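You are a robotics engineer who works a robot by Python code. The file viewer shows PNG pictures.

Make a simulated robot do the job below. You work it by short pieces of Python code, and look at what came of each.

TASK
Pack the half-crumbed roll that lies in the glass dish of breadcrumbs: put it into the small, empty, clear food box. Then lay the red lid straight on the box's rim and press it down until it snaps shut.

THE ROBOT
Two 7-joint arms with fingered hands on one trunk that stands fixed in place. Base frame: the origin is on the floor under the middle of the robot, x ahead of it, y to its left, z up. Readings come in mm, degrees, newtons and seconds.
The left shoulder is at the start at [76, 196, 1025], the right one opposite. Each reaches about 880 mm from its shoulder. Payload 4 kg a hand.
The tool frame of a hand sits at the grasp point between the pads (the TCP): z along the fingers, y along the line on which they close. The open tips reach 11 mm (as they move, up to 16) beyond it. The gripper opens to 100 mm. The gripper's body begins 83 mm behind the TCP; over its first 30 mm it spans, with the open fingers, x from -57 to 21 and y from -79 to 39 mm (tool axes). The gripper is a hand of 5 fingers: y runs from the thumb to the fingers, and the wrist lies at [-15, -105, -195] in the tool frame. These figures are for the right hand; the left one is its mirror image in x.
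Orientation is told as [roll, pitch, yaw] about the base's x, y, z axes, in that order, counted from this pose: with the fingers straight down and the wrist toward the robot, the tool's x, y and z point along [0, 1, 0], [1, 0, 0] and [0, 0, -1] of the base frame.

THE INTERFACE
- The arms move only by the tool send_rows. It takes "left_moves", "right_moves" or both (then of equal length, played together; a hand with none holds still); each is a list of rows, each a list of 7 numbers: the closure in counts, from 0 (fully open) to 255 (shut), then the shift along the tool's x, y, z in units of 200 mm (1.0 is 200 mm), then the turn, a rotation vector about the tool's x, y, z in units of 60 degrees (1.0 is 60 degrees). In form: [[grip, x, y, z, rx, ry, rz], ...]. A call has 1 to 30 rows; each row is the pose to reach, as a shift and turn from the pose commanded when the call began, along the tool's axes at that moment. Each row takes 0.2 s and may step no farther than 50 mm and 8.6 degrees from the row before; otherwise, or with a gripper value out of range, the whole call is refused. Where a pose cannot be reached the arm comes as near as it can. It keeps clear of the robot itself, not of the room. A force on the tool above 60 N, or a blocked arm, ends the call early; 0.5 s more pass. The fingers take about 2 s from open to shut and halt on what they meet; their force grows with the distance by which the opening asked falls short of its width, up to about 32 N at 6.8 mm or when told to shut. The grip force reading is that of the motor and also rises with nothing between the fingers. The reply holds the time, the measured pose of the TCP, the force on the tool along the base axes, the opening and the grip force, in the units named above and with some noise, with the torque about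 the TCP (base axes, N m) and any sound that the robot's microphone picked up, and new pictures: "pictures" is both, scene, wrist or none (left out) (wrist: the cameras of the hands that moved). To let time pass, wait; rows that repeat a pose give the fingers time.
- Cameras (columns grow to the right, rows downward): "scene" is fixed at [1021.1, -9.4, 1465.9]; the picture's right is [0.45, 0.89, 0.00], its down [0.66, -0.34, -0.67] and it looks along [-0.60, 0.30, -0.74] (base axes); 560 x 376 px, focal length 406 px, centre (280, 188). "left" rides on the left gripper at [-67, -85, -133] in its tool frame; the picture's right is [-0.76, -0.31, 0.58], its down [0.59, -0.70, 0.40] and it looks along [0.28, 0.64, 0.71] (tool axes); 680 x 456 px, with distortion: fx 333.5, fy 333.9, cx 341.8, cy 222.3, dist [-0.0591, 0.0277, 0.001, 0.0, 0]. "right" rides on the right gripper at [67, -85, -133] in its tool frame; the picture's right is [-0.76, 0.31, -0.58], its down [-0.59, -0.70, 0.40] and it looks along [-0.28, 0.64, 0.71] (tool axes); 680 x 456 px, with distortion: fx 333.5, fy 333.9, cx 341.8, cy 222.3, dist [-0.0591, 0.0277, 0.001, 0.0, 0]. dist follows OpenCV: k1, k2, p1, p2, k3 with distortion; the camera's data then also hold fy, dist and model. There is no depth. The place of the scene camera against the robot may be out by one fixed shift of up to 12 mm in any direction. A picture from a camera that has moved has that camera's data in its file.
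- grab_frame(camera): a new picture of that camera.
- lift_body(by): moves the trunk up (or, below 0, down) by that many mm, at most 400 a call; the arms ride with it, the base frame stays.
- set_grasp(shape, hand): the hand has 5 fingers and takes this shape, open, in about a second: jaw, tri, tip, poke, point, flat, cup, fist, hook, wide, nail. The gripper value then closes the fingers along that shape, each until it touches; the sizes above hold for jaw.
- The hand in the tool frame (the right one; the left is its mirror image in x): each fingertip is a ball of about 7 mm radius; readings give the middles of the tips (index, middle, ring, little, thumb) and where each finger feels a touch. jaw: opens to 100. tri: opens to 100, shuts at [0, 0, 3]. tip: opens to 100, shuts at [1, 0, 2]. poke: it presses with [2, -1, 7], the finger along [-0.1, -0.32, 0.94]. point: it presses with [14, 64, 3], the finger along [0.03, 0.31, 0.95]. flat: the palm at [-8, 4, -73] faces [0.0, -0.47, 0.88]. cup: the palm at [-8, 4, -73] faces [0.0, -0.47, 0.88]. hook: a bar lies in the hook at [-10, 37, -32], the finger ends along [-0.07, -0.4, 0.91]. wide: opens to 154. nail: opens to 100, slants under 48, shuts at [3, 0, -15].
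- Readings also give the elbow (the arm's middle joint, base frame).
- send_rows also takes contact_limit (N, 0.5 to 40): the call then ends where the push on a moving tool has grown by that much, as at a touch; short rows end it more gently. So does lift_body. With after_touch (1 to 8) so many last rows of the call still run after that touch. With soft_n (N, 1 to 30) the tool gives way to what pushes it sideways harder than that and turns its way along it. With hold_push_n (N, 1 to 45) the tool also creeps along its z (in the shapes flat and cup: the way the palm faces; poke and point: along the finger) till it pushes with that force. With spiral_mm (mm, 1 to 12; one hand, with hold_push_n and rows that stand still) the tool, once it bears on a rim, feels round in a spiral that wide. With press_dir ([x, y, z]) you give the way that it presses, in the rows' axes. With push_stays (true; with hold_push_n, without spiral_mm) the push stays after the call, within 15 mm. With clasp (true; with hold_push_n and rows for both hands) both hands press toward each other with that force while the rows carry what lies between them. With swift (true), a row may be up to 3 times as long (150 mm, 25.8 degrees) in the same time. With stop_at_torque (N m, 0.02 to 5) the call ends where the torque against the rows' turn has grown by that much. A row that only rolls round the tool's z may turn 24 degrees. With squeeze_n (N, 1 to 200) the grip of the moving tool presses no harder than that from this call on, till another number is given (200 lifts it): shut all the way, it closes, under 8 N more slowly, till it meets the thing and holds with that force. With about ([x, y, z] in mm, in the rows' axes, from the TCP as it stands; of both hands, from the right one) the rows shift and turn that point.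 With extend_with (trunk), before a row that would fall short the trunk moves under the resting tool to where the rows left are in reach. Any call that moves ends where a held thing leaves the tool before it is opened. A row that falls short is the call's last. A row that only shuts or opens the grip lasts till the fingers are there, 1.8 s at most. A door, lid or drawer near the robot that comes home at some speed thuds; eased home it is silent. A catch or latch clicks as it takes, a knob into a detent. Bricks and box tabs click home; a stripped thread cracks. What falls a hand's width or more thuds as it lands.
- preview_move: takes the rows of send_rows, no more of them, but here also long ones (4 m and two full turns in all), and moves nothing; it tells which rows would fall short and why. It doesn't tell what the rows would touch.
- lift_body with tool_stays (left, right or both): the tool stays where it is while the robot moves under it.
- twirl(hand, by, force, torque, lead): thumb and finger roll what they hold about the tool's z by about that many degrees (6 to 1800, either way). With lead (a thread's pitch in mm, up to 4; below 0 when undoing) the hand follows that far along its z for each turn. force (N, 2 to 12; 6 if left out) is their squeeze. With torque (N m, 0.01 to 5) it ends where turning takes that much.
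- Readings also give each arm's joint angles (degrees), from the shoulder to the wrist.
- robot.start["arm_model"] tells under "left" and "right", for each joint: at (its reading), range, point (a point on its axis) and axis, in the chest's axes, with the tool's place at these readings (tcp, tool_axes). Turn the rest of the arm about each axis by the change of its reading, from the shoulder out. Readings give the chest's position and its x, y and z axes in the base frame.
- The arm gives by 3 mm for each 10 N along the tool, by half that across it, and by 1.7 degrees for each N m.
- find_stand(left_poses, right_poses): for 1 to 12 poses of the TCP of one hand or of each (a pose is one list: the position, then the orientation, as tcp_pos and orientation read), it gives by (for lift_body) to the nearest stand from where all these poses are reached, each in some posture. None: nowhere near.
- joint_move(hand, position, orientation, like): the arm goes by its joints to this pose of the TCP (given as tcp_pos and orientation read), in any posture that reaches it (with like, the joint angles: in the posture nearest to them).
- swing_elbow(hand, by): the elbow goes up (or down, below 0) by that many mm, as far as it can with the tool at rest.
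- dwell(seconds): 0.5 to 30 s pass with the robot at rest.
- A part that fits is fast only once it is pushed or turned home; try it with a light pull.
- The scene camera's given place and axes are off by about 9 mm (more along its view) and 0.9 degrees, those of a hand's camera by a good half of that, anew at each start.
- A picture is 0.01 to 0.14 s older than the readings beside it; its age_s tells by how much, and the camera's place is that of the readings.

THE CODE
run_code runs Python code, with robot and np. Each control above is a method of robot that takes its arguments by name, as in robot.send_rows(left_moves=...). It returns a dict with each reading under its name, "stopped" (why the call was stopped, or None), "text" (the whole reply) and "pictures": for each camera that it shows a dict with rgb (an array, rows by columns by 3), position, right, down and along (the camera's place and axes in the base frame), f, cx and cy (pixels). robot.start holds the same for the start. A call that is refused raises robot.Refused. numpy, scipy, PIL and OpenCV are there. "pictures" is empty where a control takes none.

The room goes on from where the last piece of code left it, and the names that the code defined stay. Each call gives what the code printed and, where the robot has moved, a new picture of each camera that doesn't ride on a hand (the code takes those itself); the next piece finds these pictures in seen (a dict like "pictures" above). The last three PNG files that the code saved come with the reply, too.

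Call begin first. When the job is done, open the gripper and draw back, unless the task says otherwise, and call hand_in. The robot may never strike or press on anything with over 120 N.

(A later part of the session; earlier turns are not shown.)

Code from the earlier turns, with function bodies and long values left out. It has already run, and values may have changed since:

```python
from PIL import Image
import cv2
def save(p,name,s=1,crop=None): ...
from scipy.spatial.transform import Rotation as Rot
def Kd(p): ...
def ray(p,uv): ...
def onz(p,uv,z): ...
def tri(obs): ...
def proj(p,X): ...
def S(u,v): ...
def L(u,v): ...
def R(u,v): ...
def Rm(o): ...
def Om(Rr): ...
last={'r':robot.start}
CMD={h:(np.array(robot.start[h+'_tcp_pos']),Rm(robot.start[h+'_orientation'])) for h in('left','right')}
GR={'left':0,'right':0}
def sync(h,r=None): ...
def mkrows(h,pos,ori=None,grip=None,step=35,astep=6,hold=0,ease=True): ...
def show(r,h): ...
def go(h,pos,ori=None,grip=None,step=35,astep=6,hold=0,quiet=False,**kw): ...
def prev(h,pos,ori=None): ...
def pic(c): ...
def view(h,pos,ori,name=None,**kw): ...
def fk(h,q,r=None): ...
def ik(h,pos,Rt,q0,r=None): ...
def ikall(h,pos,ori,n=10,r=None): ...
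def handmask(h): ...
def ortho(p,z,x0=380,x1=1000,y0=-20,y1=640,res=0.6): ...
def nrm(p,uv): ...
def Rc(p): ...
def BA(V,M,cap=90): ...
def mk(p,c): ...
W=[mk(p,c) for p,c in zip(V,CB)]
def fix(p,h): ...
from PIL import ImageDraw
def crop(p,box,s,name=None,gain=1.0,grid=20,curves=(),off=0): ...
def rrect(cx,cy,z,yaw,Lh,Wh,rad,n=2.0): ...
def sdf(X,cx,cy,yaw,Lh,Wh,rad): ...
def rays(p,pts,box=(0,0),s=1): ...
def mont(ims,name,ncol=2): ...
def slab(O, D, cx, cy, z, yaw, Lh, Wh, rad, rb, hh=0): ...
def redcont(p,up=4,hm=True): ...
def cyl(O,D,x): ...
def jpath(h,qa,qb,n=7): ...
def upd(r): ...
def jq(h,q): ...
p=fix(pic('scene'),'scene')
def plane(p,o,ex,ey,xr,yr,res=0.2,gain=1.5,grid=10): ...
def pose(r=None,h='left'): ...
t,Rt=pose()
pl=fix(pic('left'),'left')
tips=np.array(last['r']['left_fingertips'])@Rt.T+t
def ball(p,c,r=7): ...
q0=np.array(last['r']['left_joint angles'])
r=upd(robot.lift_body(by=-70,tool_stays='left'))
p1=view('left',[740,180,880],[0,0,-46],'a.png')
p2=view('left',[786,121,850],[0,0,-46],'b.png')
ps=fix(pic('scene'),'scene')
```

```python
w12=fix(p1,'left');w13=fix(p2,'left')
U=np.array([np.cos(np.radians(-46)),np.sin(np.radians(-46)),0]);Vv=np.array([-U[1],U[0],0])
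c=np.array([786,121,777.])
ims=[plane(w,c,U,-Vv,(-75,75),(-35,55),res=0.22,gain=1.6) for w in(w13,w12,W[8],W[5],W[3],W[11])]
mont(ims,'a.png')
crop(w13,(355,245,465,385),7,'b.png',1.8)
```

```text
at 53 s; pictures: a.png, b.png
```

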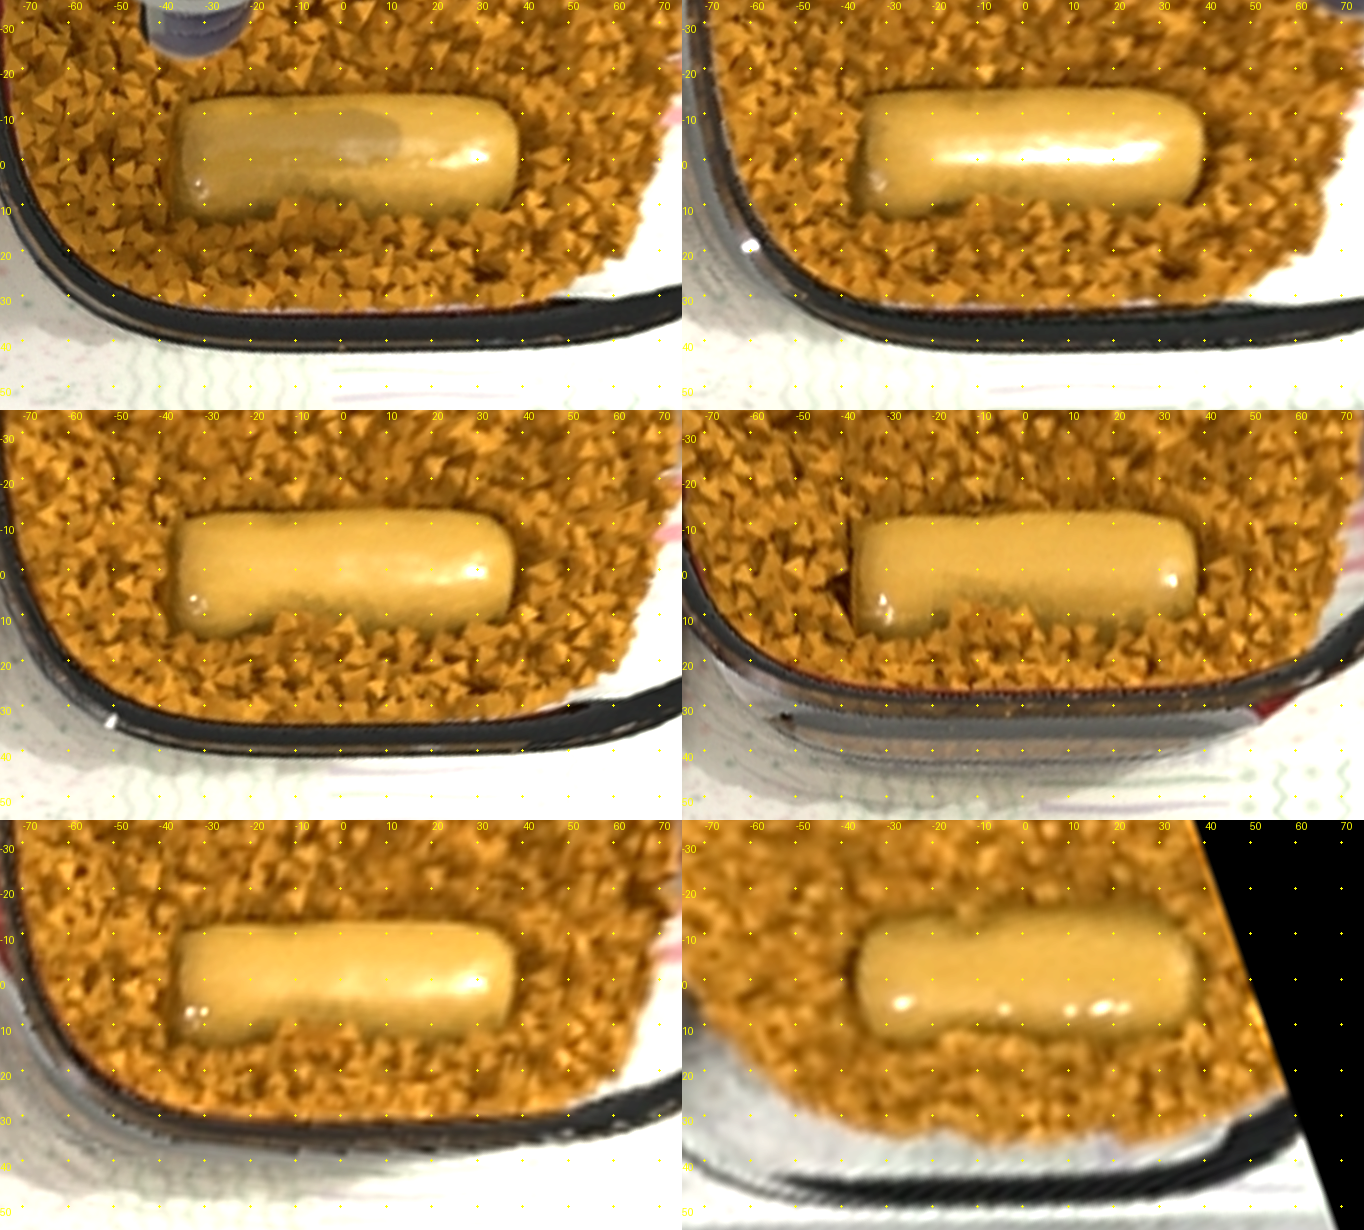

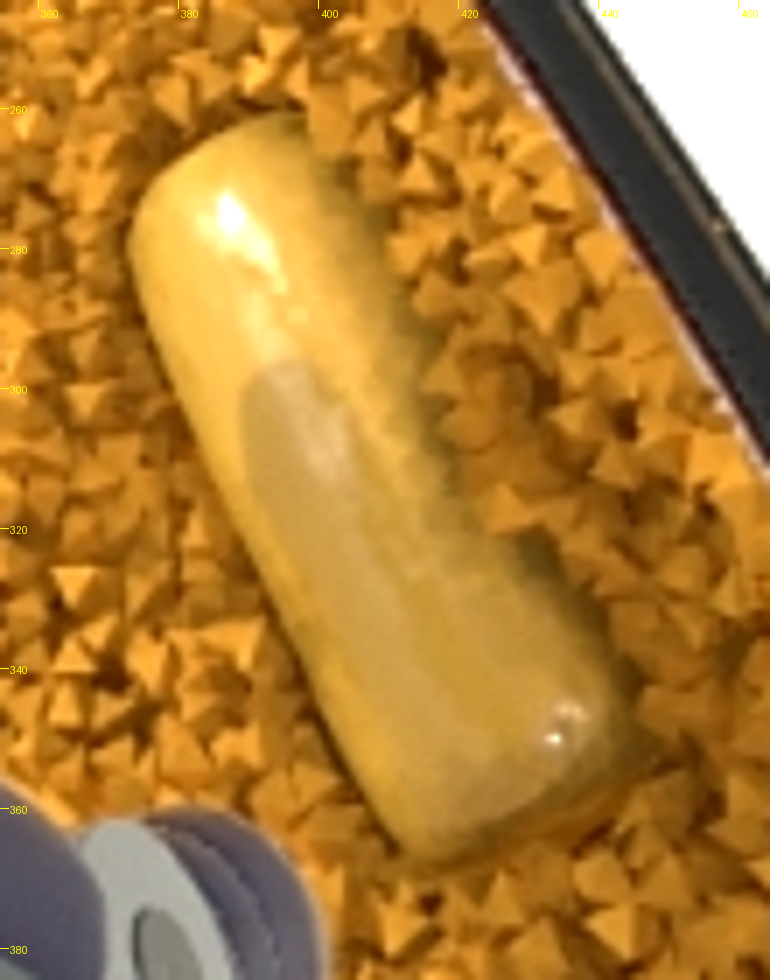

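```python
RG=Rm([0,0,-46])@Rot.from_rotvec([0,10,0],degrees=True).as_matrix()
g=c+1.5*U+1.0*Vv
r=go('left',[g[0],g[1],815],RG,step=15,hold=2)
r=go('left',[g[0],g[1],797],RG,step=6,contact_limit=3,hold=2)
pl=fix(pic('left'),'left');save(pl,'a.png',1.5)
r=go('left',[g[0],g[1],776],RG,step=2,contact_limit=3,hold=2)
print(r['text'])
pl=fix(pic('left'),'left');crop(pl,(260,140,500,420),3.5,'b.png',1.6)
```

```text
left pos [788.7, 121.0, 814.9] ori [10.2, -0.2, -45.6] F [0.7, -0.4, 0.5] T [0.02, -0.01, 0.01] w 86.1 ff 0.0 stopped None t 54.2
left pos [790.6, 120.9, 796.4] ori [10.1, -0.2, -45.7] F [-0.9, 0.4, -0.2] T [-0.01, 0.0, -0.02] w 86.1 ff 0.1 stopped None t 55.5
left pos [788.8, 120.9, 776.2] ori [10.1, -0.2, -45.7] F [0.2, -0.2, 0.1] T [0.02, 0.02, -0.01] w 86.1 ff 0.0 stopped None t 58.5
clock: 58.5
left_tcp_pos: [788.8, 120.9, 776.2]
left_orientation: [10.1, -0.2, -45.7]
left_force: [0.2, -0.2, 0.1]
left_mean force: [-0.15, -0.38, -0.24]
left_ft_torque: [0.02, 0.02, -0.01]
left_gripper_width: 86.1
left_finger_force: 0.0
left_shape: tri
left_fingertips: [[-9.1, 49.4, 1.9], [8.1, 49.7, 3.8], [23.5, -16.0, -40.9], [33.3, -16.0, -48.9], [-0.7, -51.4, 2.9]]
left_joint angles: [107.9, 29.1, -68.8, 67.2, 77.6, -69.0, -13.0]
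left_elbow: [438.7, 337.1, 880.8]
right_tcp_pos: [428.3, -280.9, 941.4]
right_orientation: [0.0, -0.1, 0.0]
right_force: [0.0, 0.6, 0.5]
right_mean force: [0.28, 0.03, 0.22]
right_ft_torque: [0.0, -0.01, 0.02]
right_gripper_width: 99.9
right_finger_force: 0.1
right_shape: jaw
right_fingertips: [[5.1, 55.1, 0.9], [-11.5, 57.8, 4.8], [-27.5, 56.4, 0.0], [-42.8, 53.3, -21.4], [0.0, -58.1, 2.6]]
right_joint angles: [113.0, 70.7, -34.2, 129.9, -83.7, 114.3, -124.9]
right_elbow: [252.7, -512.1, 911.5]
left joints allow a turn about the tool's z of: [40.0, -130.0]
trunk travel left (down, up): [-87.0, 660.0]
chest position: [106.6, -0.3, 891.1]
chest axes: [[0.9364, 0.0, -0.3509], [0.0001, 1.0, 0.0001], [0.3509, -0.0001, 0.9364]]
at 59 s; pictures: scene, a.png, b.png
```

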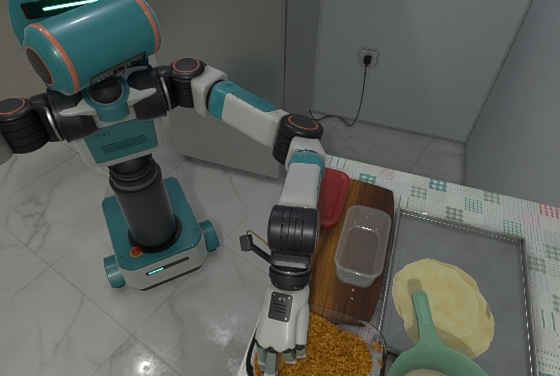

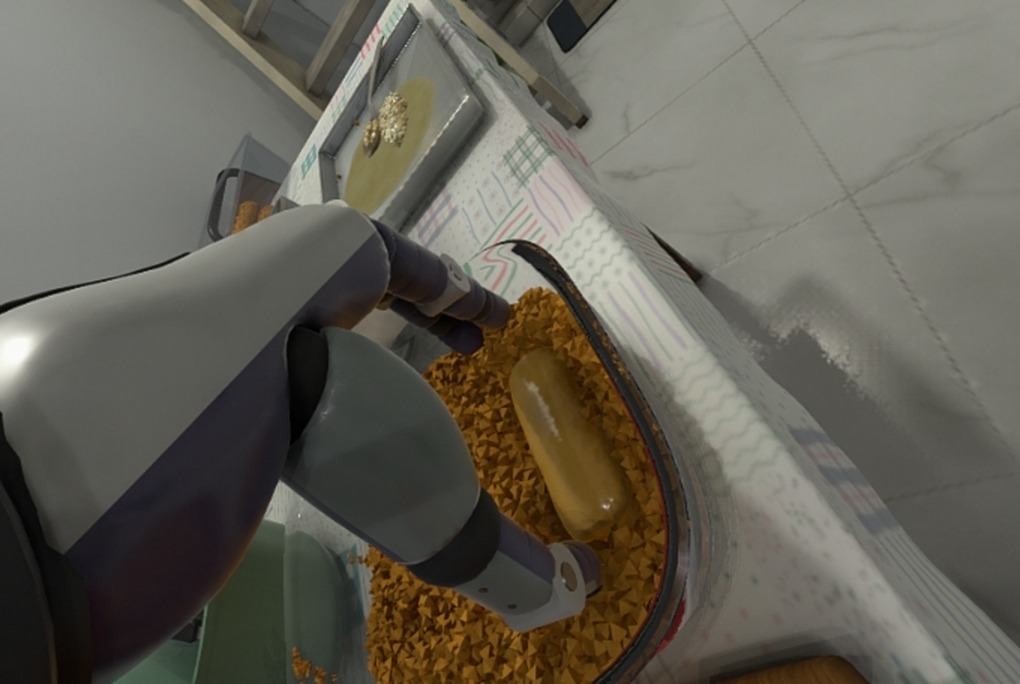

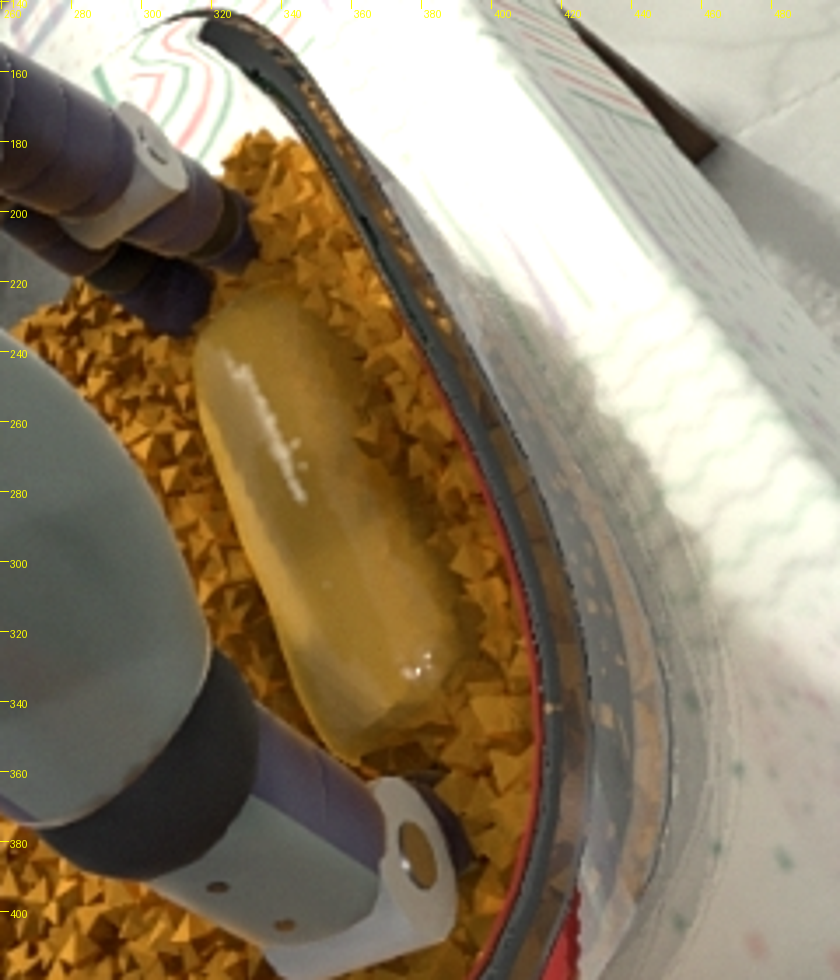

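```python
r=go('left',CMD['left'][0],grip=255,hold=2,squeeze_n=5);print(r['text'][:900])
pl=fix(pic('left'),'left');crop(pl,(260,140,500,420),3.5,'a.png',1.6)
```

```text
left pos [788.9, 121.0, 776.7] ori [10.1, -0.2, -45.7] F [0.0, -0.5, 1.0] T [0.01, -0.05, 0.04] w 54.2 ff 0.0 stopped None t 64.0
clock: 64.0
left_tcp_pos: [788.9, 121.0, 776.7]
left_orientation: [10.1, -0.2, -45.7]
left_force: [0.0, -0.5, 1.0]
left_mean force: [0.35, 0.09, 0.45]
left_ft_torque: [0.01, -0.05, 0.04]
left_gripper_width: 54.2
left_finger_force: 0.0
left_shape: tri
left_fingertips: [[-8.4, 33.5, 4.2], [9.1, 31.6, 4.5], [23.5, -16.0, -40.9], [33.3, -16.0, -48.9], [0.8, -39.3, 3.0]]
left_joint angles: [107.9, 29.1, -68.8, 67.2, 77.6, -69.1, -13.0]
left_elbow: [438.7, 337.1, 880.8]
right_tcp_pos: [428.3, -280.9, 941.4]
right_orientation: [0.0, -0.1, 0.0]
right_force: [-0.2, -0.3, -0.4]
right_mean force: [-0.05, -0.14, 0.13]
right_ft_torque: [0.01, -0.02, 0.01]
right_gripper_width: 99.9
right_finger_force: 0.1
right_shape: jaw
right_fingertips: [[5.1, 55.1, 0.9], [-11.5, 57.8, 4.8], [-27.5, 56.4, 0.0], [-42.8, 53.3, -21.4], [0.0, -58.1, 2.6]]
right_joint angles: [113.0, 70.7, -34.2, 129.9, -83.7, 114.3, -1
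at 65 s; pictures: scene, a.png
```

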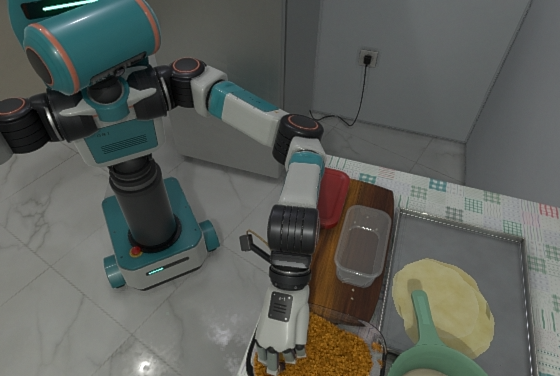

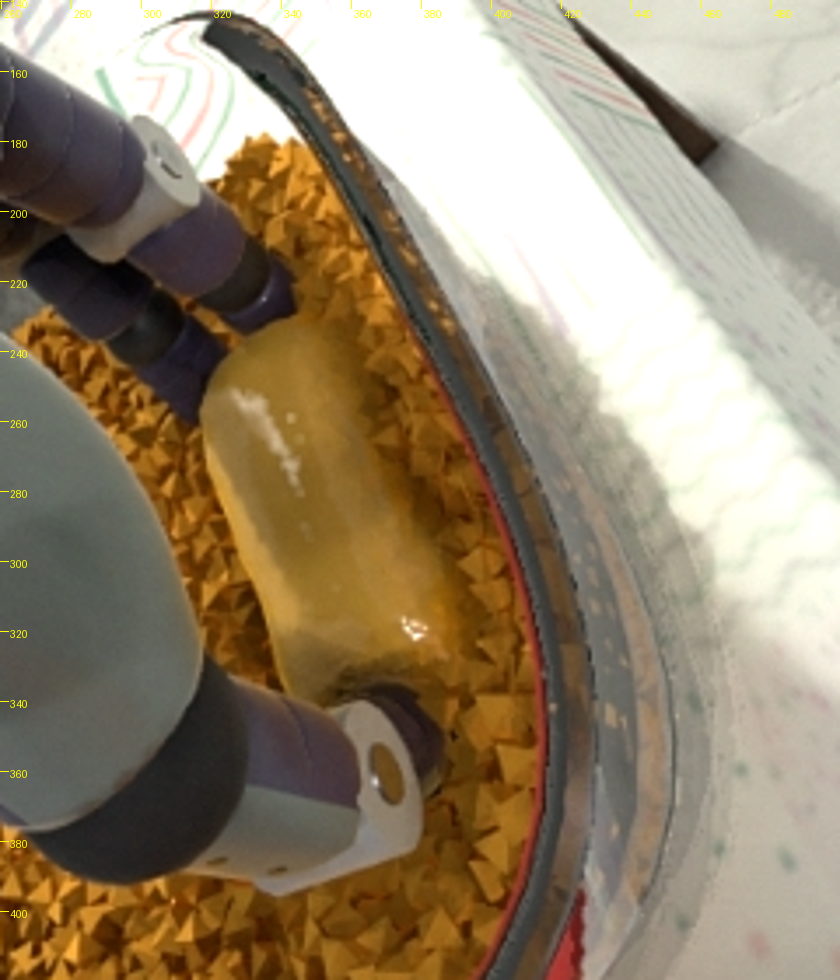

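```python
r=go('left',CMD['left'][0],grip=88,hold=1);print(r['text'][:700])
pl=fix(pic('left'),'left');crop(pl,(260,140,500,420),3.5,'a.png',1.6)
```

```text
left pos [788.5, 121.0, 775.2] ori [10.1, -0.2, -45.7] F [-0.2, 0.6, 0.8] T [0.0, 0.02, 0.01] w 67.9 ff 0.0 stopped None t 69.1
clock: 69.1
left_tcp_pos: [788.5, 121.0, 775.2]
left_orientation: [10.1, -0.2, -45.7]
left_force: [-0.2, 0.6, 0.8]
left_mean force: [0.84, 0.66, 0.81]
left_ft_torque: [0.0, 0.02, 0.01]
left_gripper_width: 67.9
left_finger_force: 0.0
left_shape: tri
left_fingertips: [[-8.2, 40.2, 4.7], [8.6, 39.8, 3.9], [24.1, -16.1, -40.0], [33.3, -16.0, -48.9], [0.2, -41.5, 3.5]]
left_joint angles: [107.9, 29.2, -68.8, 67.4, 77.5, -69.1, -12.8]
left_elbow: [434.4, 340.0, 879.9]
right_tcp_pos: [428.3, -280.8, 941.5]
right_orientation: [0.0, -0.1, 0.1]
right_force: [-0.3, -1.4, 0.1]
right_mean force: [-0.04, 0.05, -0.05]
right_ft_torque: [0.02, 0.01, -0.02]
right_gripper_width: 99.9
right_finger_force: 0.0
ri
at 70 s; pictures: scene, a.png
```

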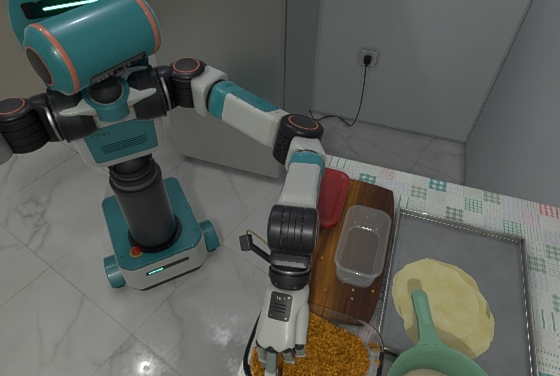

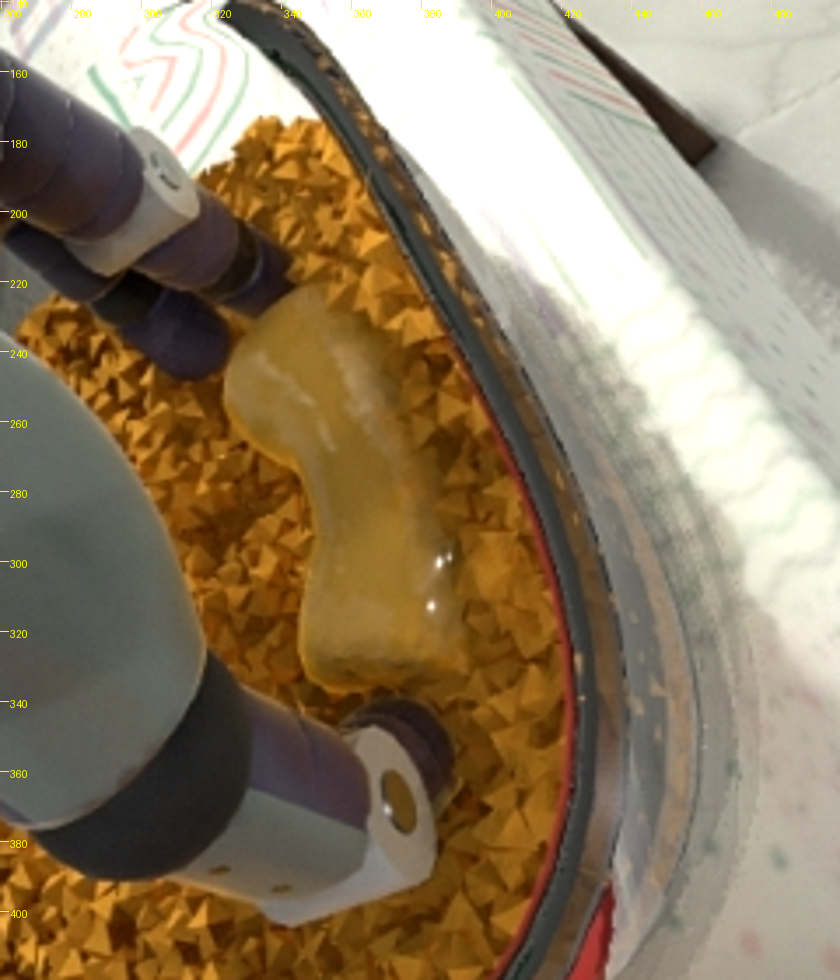

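```python
print(r['text'][700:])
r=go('left',CMD['left'][0],grip=50,hold=1)
r=robot.dwell(seconds=2);last['r']=r
pl=fix(pic('left'),'left');crop(pl,(260,140,500,420),3.5,'a.png',1.6)
ps2=fix(pic('scene'),'scene')
mont([crop(ps,(230,220,430,376),4,None,1.5),crop(ps2,(230,220,430,376),4,None,1.5)],'b.png')
```

```text
ght_shape: jaw
right_fingertips: [[5.1, 55.1, 0.9], [-11.5, 57.8, 4.8], [-27.5, 56.4, 0.0], [-42.8, 53.3, -21.4], [0.0, -58.1, 2.6]]
right_joint angles: [113.0, 70.6, -34.2, 129.8, -83.7, 114.3, -124.9]
right_elbow: [252.7, -512.1, 911.5]
left joints allow a turn about the tool's z of: [40.0, -130.0]
trunk travel left (down, up): [-87.0, 660.0]
chest position: [106.6, -0.2, 891.1]
chest axes: [[0.9364, 0.0, -0.3509], [0.0, 1.0, 0.0001], [0.3509, -0.0001, 0.9364]]
left pos [788.6, 121.0, 775.2] ori [10.1, -0.2, -45.7] F [0.3, -0.6, 0.1] T [-0.02, -0.01, -0.01] w 79.6 ff 0.1 stopped None t 71.8
at 75 s; pictures: scene, a.png, b.png
```

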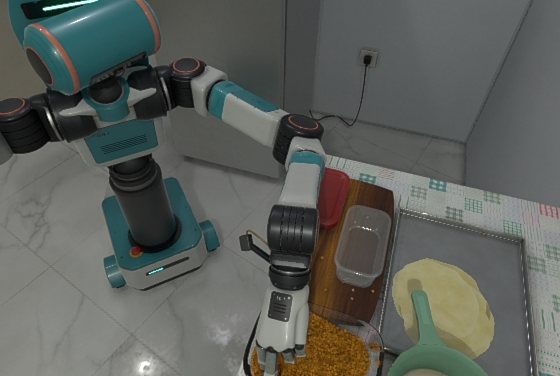

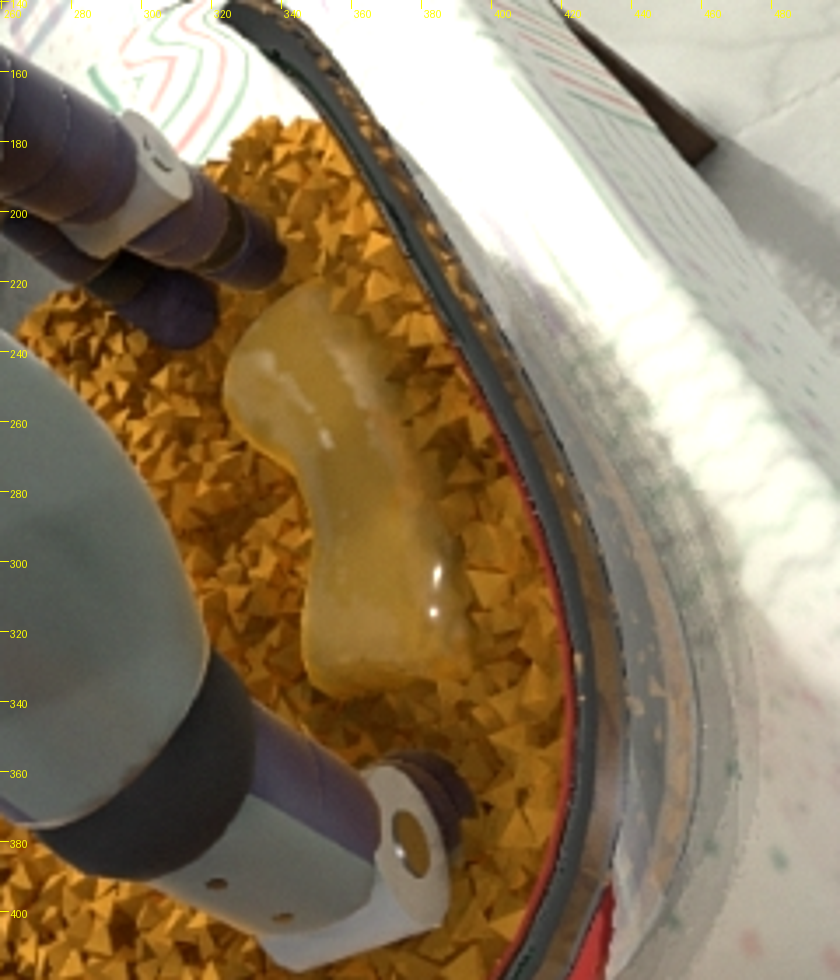

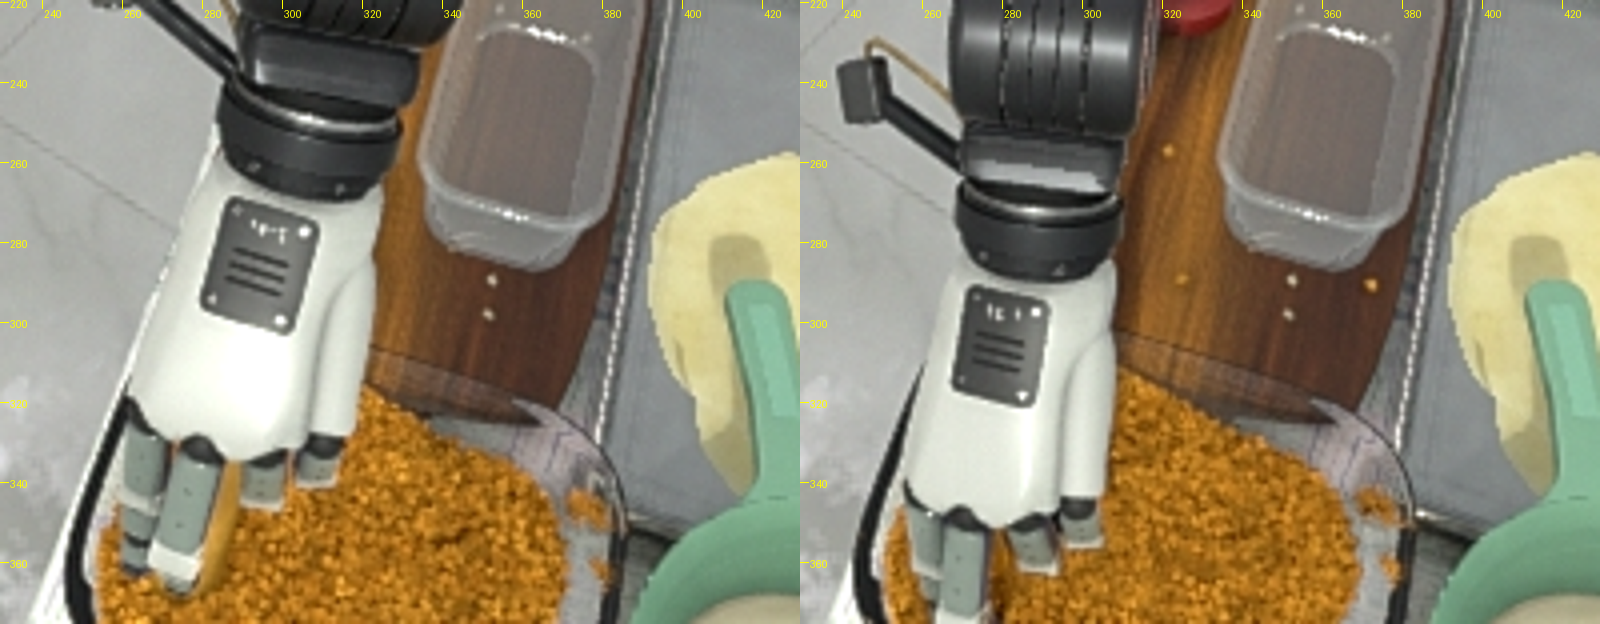

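```python
r=go('left',[g[0],g[1],815],RG,step=6,hold=1)
wa=fix(pic('left'),'left')
wb=fix(view('left',[786,121,850],[0,0,-46]),'left')
wc=fix(view('left',[740,180,880],[0,0,-46],'b.png'),'left')
wd=fix(view('left',[730,190,880],[0,0,10],'c.png'),'left')
ws=fix(pic('scene'),'scene')
mont([plane(w,c,U,-Vv,(-75,75),(-35,55),res=0.22,gain=1.6) for w in(wa,wb,wc,wd,ws,w13)],'a.png')
```

```text
left pos [790.1, 120.6, 812.6] ori [10.1, -0.2, -45.7] F [-0.8, 0.0, -0.3] T [0.0, 0.01, 0.01] w 79.6 ff 0.1 stopped None t 80.3
left pos [788.0, 123.2, 849.3] ori [-0.2, -0.1, -45.7] F [0.3, 0.7, 0.2] T [-0.02, 0.0, -0.02] w 79.6 ff 0.0 stopped None t 81.3
view 14 [679.5 136.5 980.4] [114.4, 23.5, -62.9, 51.5, 86.6, -79.4, -18.7]
left pos [741.0, 181.8, 878.7] ori [-0.1, -0.2, -45.7] F [-0.6, -0.3, 0.5] T [0.02, 0.0, 0.02] w 79.7 ff 0.0 stopped None t 83.1
view 15 [ 634.3  196.2 1010.2] [115.5, 35.1, -61.9, 64.9, 90.5, -83.8, -15.5]
left pos [731.4, 191.3, 878.3] ori [0.0, -0.1, 10.2] F [0.8, 0.2, 0.8] T [-0.01, -0.01, -0.01] w 79.7 ff 0.0 stopped None t 86.1
view 16 [ 658.2  110.9 1012.1] [120.1, 37.2, -72.4, 82.9, 64.4, -91.9, 50.9]
at 87 s; pictures: scene, b.png, c.png, a.png
```

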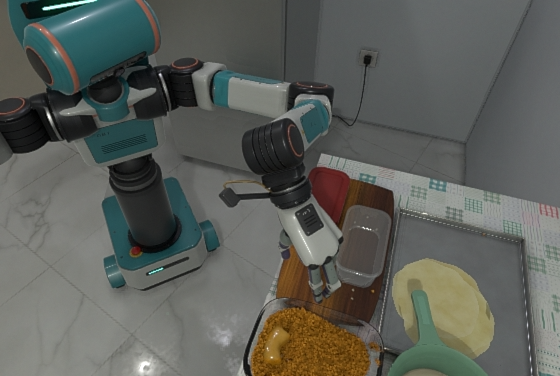

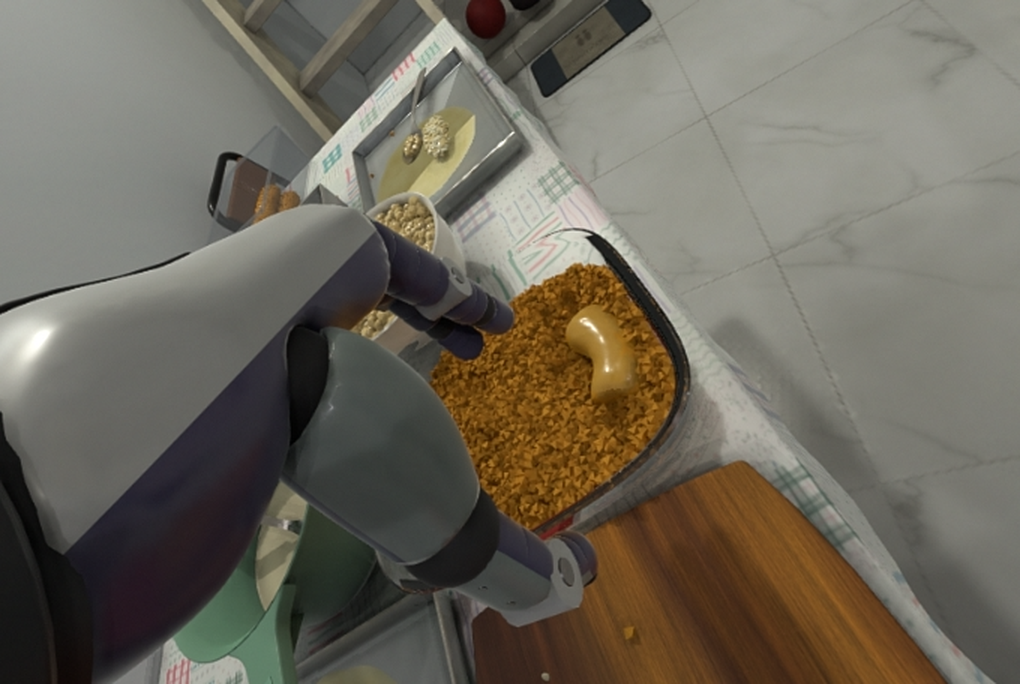

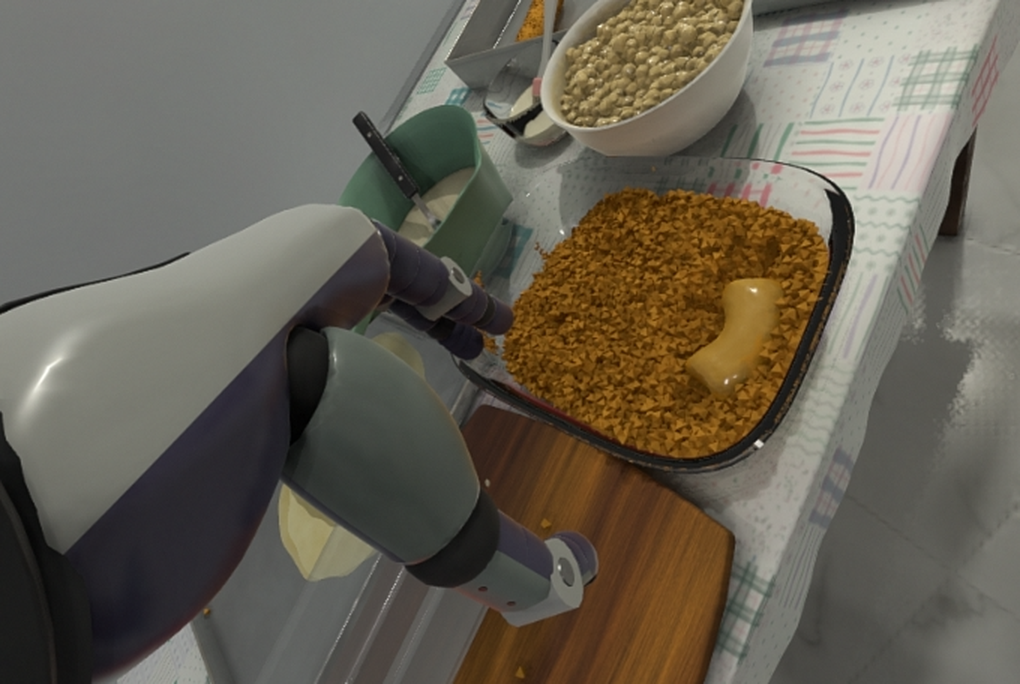

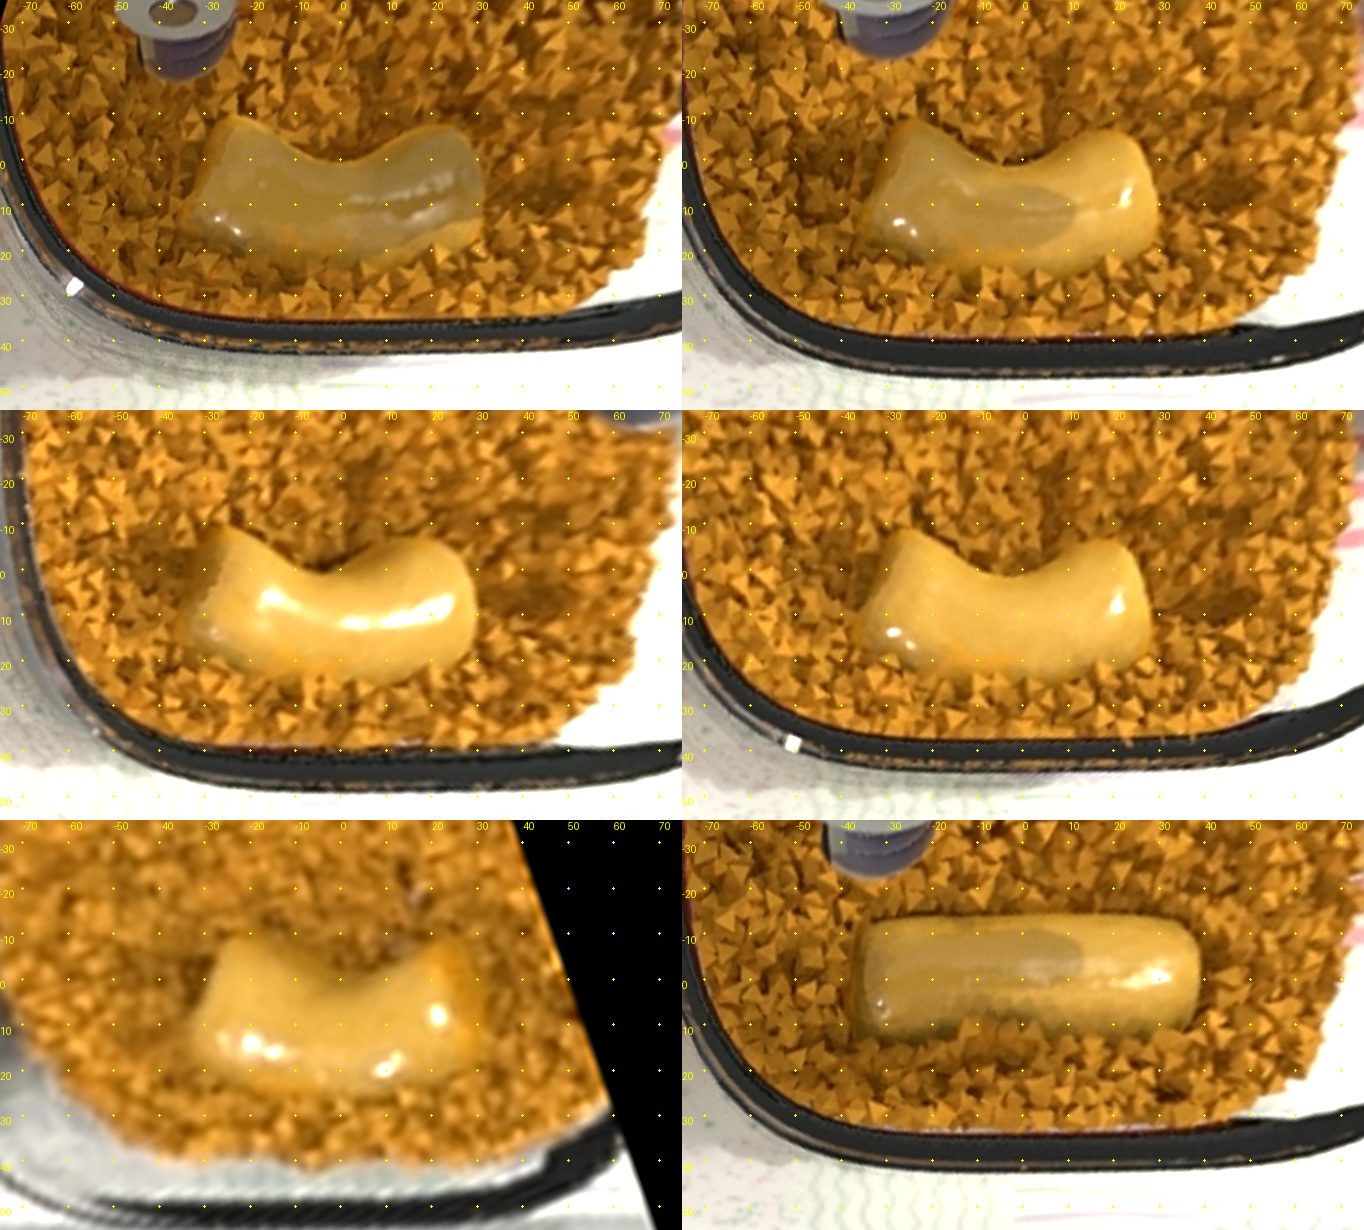

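```python
g=c-0.5*U-6.5*Vv
r=go('left',[g[0]-20,g[1]+20,860],RG,grip=60)
r=go('left',[g[0],g[1],815],RG,step=15,hold=2)
r=go('left',[g[0],g[1],797],RG,step=6,contact_limit=3,hold=2)
pl=fix(pic('left'),'left');i0=crop(pl,(260,160,460,420),3,None,1.6)
r=go('left',[g[0],g[1],775.5],RG,step=2,contact_limit=3,hold=2)
pl=fix(pic('left'),'left');i1=crop(pl,(260,160,460,420),3,None,1.6)
def gripto(h,gv,n=6,hold=2,**kw):
    g0=GR[h];rows=[[float(round(g0+(gv-g0)*i/n)),0,0,0,0,0,0] for i in range(1,n+1)]
    rows+=[rows[-1]]*hold
    r=robot.send_rows(**{h+'_moves':rows},**kw);GR[h]=gv;last['r']=r;show(r,h);print(r[h+'_fingertips'],r.get(h+'_mean force'));return r
mont([i0,i1],'a.png')
```

```text
left pos [762.2, 137.5, 859.1] ori [10.2, 0.0, -46.0] F [0.0, -0.3, 0.6] T [-0.01, 0.03, -0.03] w 76.1 ff 0.0 stopped None t 89.0
left pos [782.8, 115.2, 814.4] ori [10.2, -0.1, -45.7] F [-0.3, -0.5, -0.2] T [0.02, 0.0, -0.03] w 76.1 ff 0.1 stopped None t 90.2
left pos [782.8, 117.5, 796.2] ori [10.2, -0.1, -45.7] F [0.1, -0.2, 0.4] T [-0.01, -0.04, 0.0] w 76.1 ff 0.1 stopped None t 91.6
left pos [783.4, 117.9, 774.8] ori [10.2, -0.1, -45.7] F [0.1, -0.2, -0.4] T [0.0, 0.06, 0.01] w 76.1 ff 0.0 stopped None t 94.4
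at 95 s; pictures: scene, a.png
```

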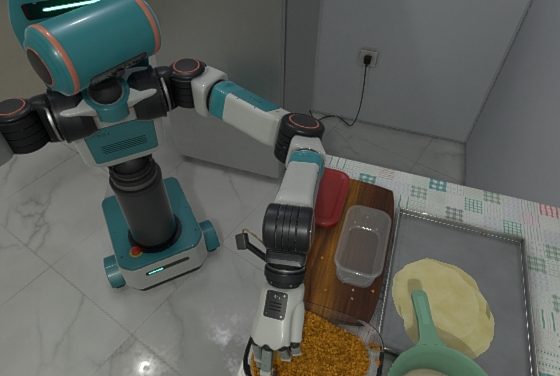

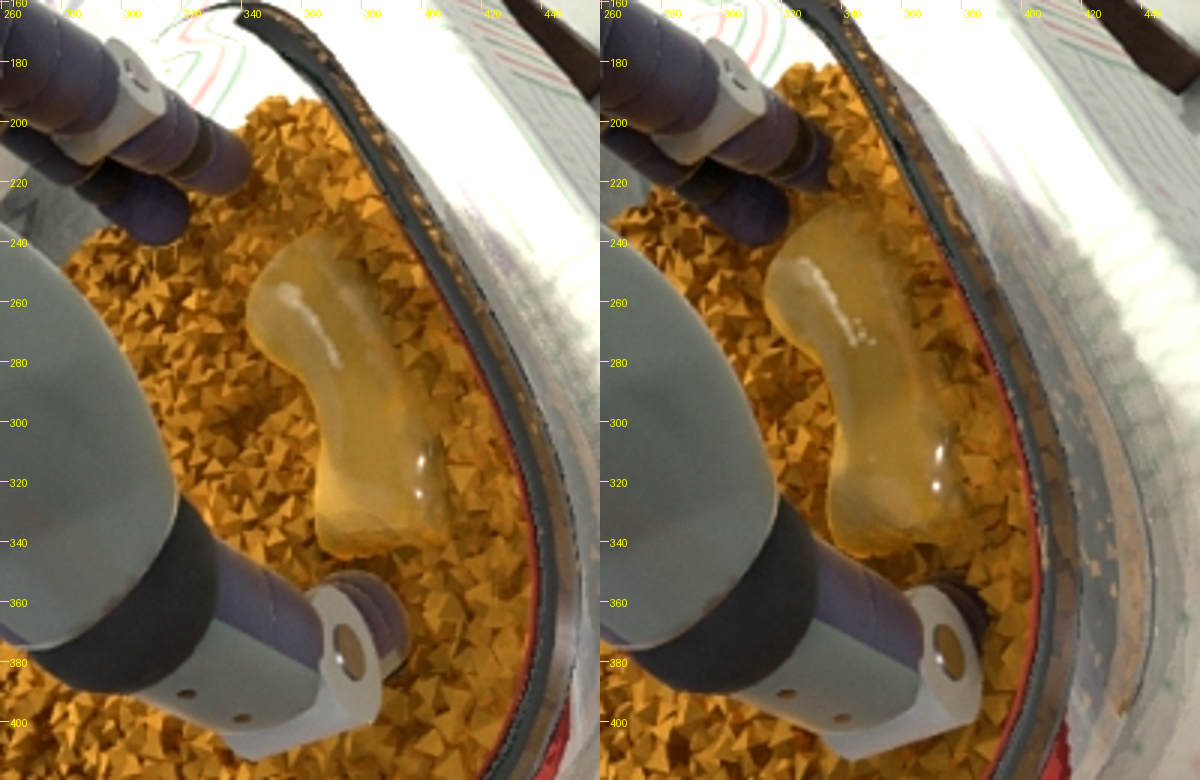

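```python
r=gripto('left',104,n=10,hold=4)
pl=fix(pic('left'),'left');i0=crop(pl,(260,160,460,420),3,None,1.6)
r=gripto('left',122,n=1,hold=6)
pl=fix(pic('left'),'left');i1=crop(pl,(260,160,460,420),3,None,1.6)
mont([i0,i1],'a.png')
```

```text
left pos [783.4, 117.8, 774.8] ori [10.2, -0.1, -45.7] F [0.0, -0.1, -0.1] T [0.0, -0.02, -0.02] w 58.4 ff 0.0 stopped None t 101.8
[[-9.5, 35.7, 3.7], [9.0, 37.2, 4.1], [23.1, -17.0, -41.6], [33.4, -16.0, -49.1], [0.1, -37.9, 4.0]] [0.13, -0.06, 0.23]
left pos [783.4, 117.9, 774.9] ori [10.2, -0.1, -45.7] F [1.1, 0.6, 0.6] T [-0.04, 0.01, 0.03] w 51.4 ff 0.8 stopped None t 104.4
[[-8.4, 33.1, 4.0], [9.7, 31.2, 3.4], [22.5, -17.5, -43.8], [33.1, -16.1, -52.0], [0.4, -33.0, 3.3]] [0.21, -0.01, 0.44]
at 105 s; pictures: scene, a.png
```

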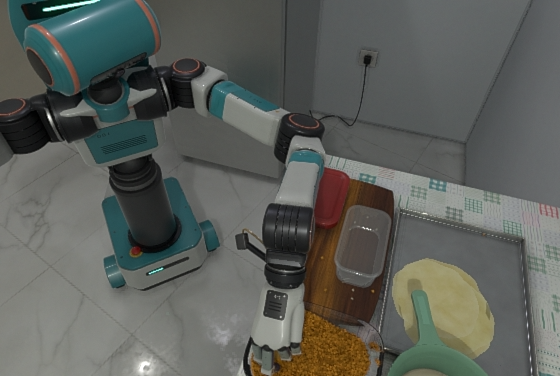

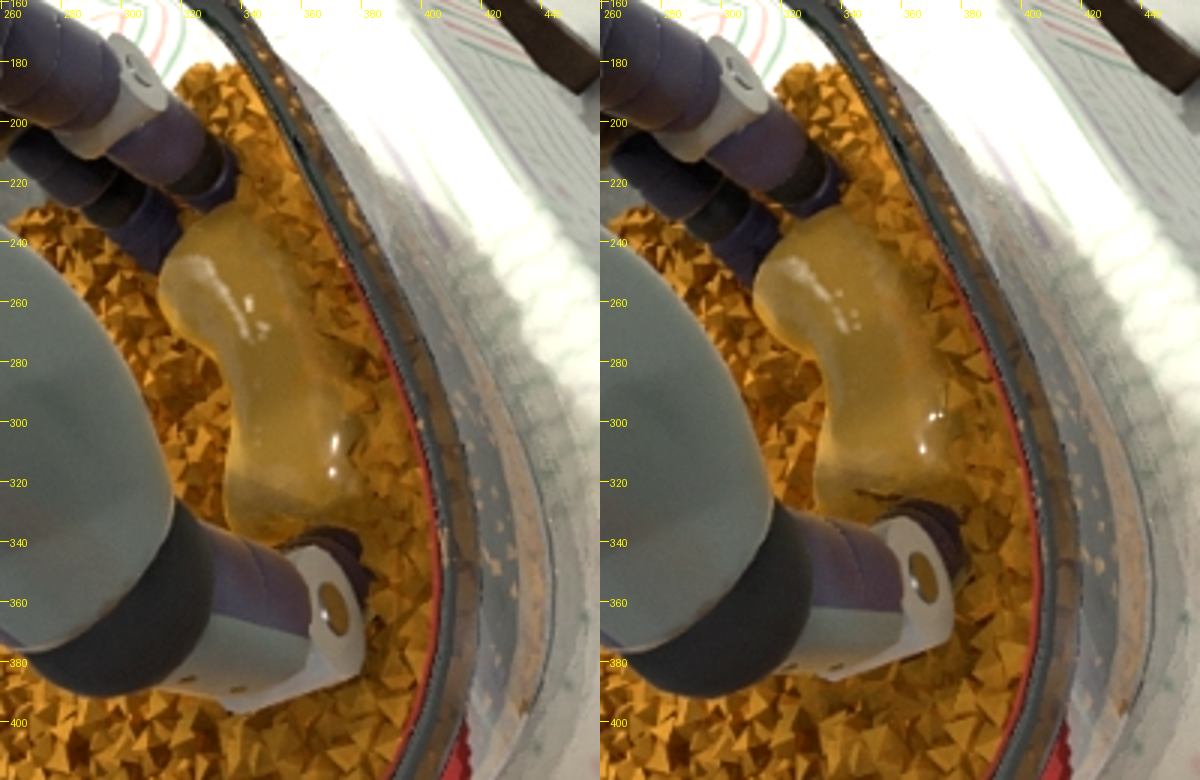

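```python
r=gripto('left',132,n=1,hold=4)
pl=fix(pic('left'),'left');i0=crop(pl,(260,160,460,420),3,None,1.6)
r=go('left',[g[0],g[1],800],RG,step=2,hold=2);print(r['left_fingertips'],r['left_mean force'])
pl=fix(pic('left'),'left');i1=crop(pl,(260,160,460,420),3,None,1.6)
mont([i0,i1],'a.png')
```

```text
left pos [783.4, 117.9, 775.0] ori [10.2, -0.1, -45.7] F [0.3, 0.5, 0.4] T [0.01, 0.02, 0.01] w 48.1 ff 1.1 stopped None t 109.8
[[-8.8, 32.5, 3.9], [8.9, 30.3, 2.8], [23.6, -17.3, -46.4], [33.2, -17.7, -54.9], [0.7, -32.2, 3.4]] [0.53, 0.01, 0.45]
left pos [782.2, 116.5, 799.7] ori [10.2, -0.1, -45.7] F [0.8, 0.5, 0.6] T [-0.01, 0.0, 0.0] w 45.0 ff 0.9 stopped None t 113.8
[[-9.1, 31.2, 4.1], [9.4, 28.8, 3.1], [24.2, -19.4, -47.2], [33.4, -16.9, -54.0], [1.0, -30.9, 3.3]] [0.35, -0.08, 0.14]
at 114 s; pictures: scene, a.png
```

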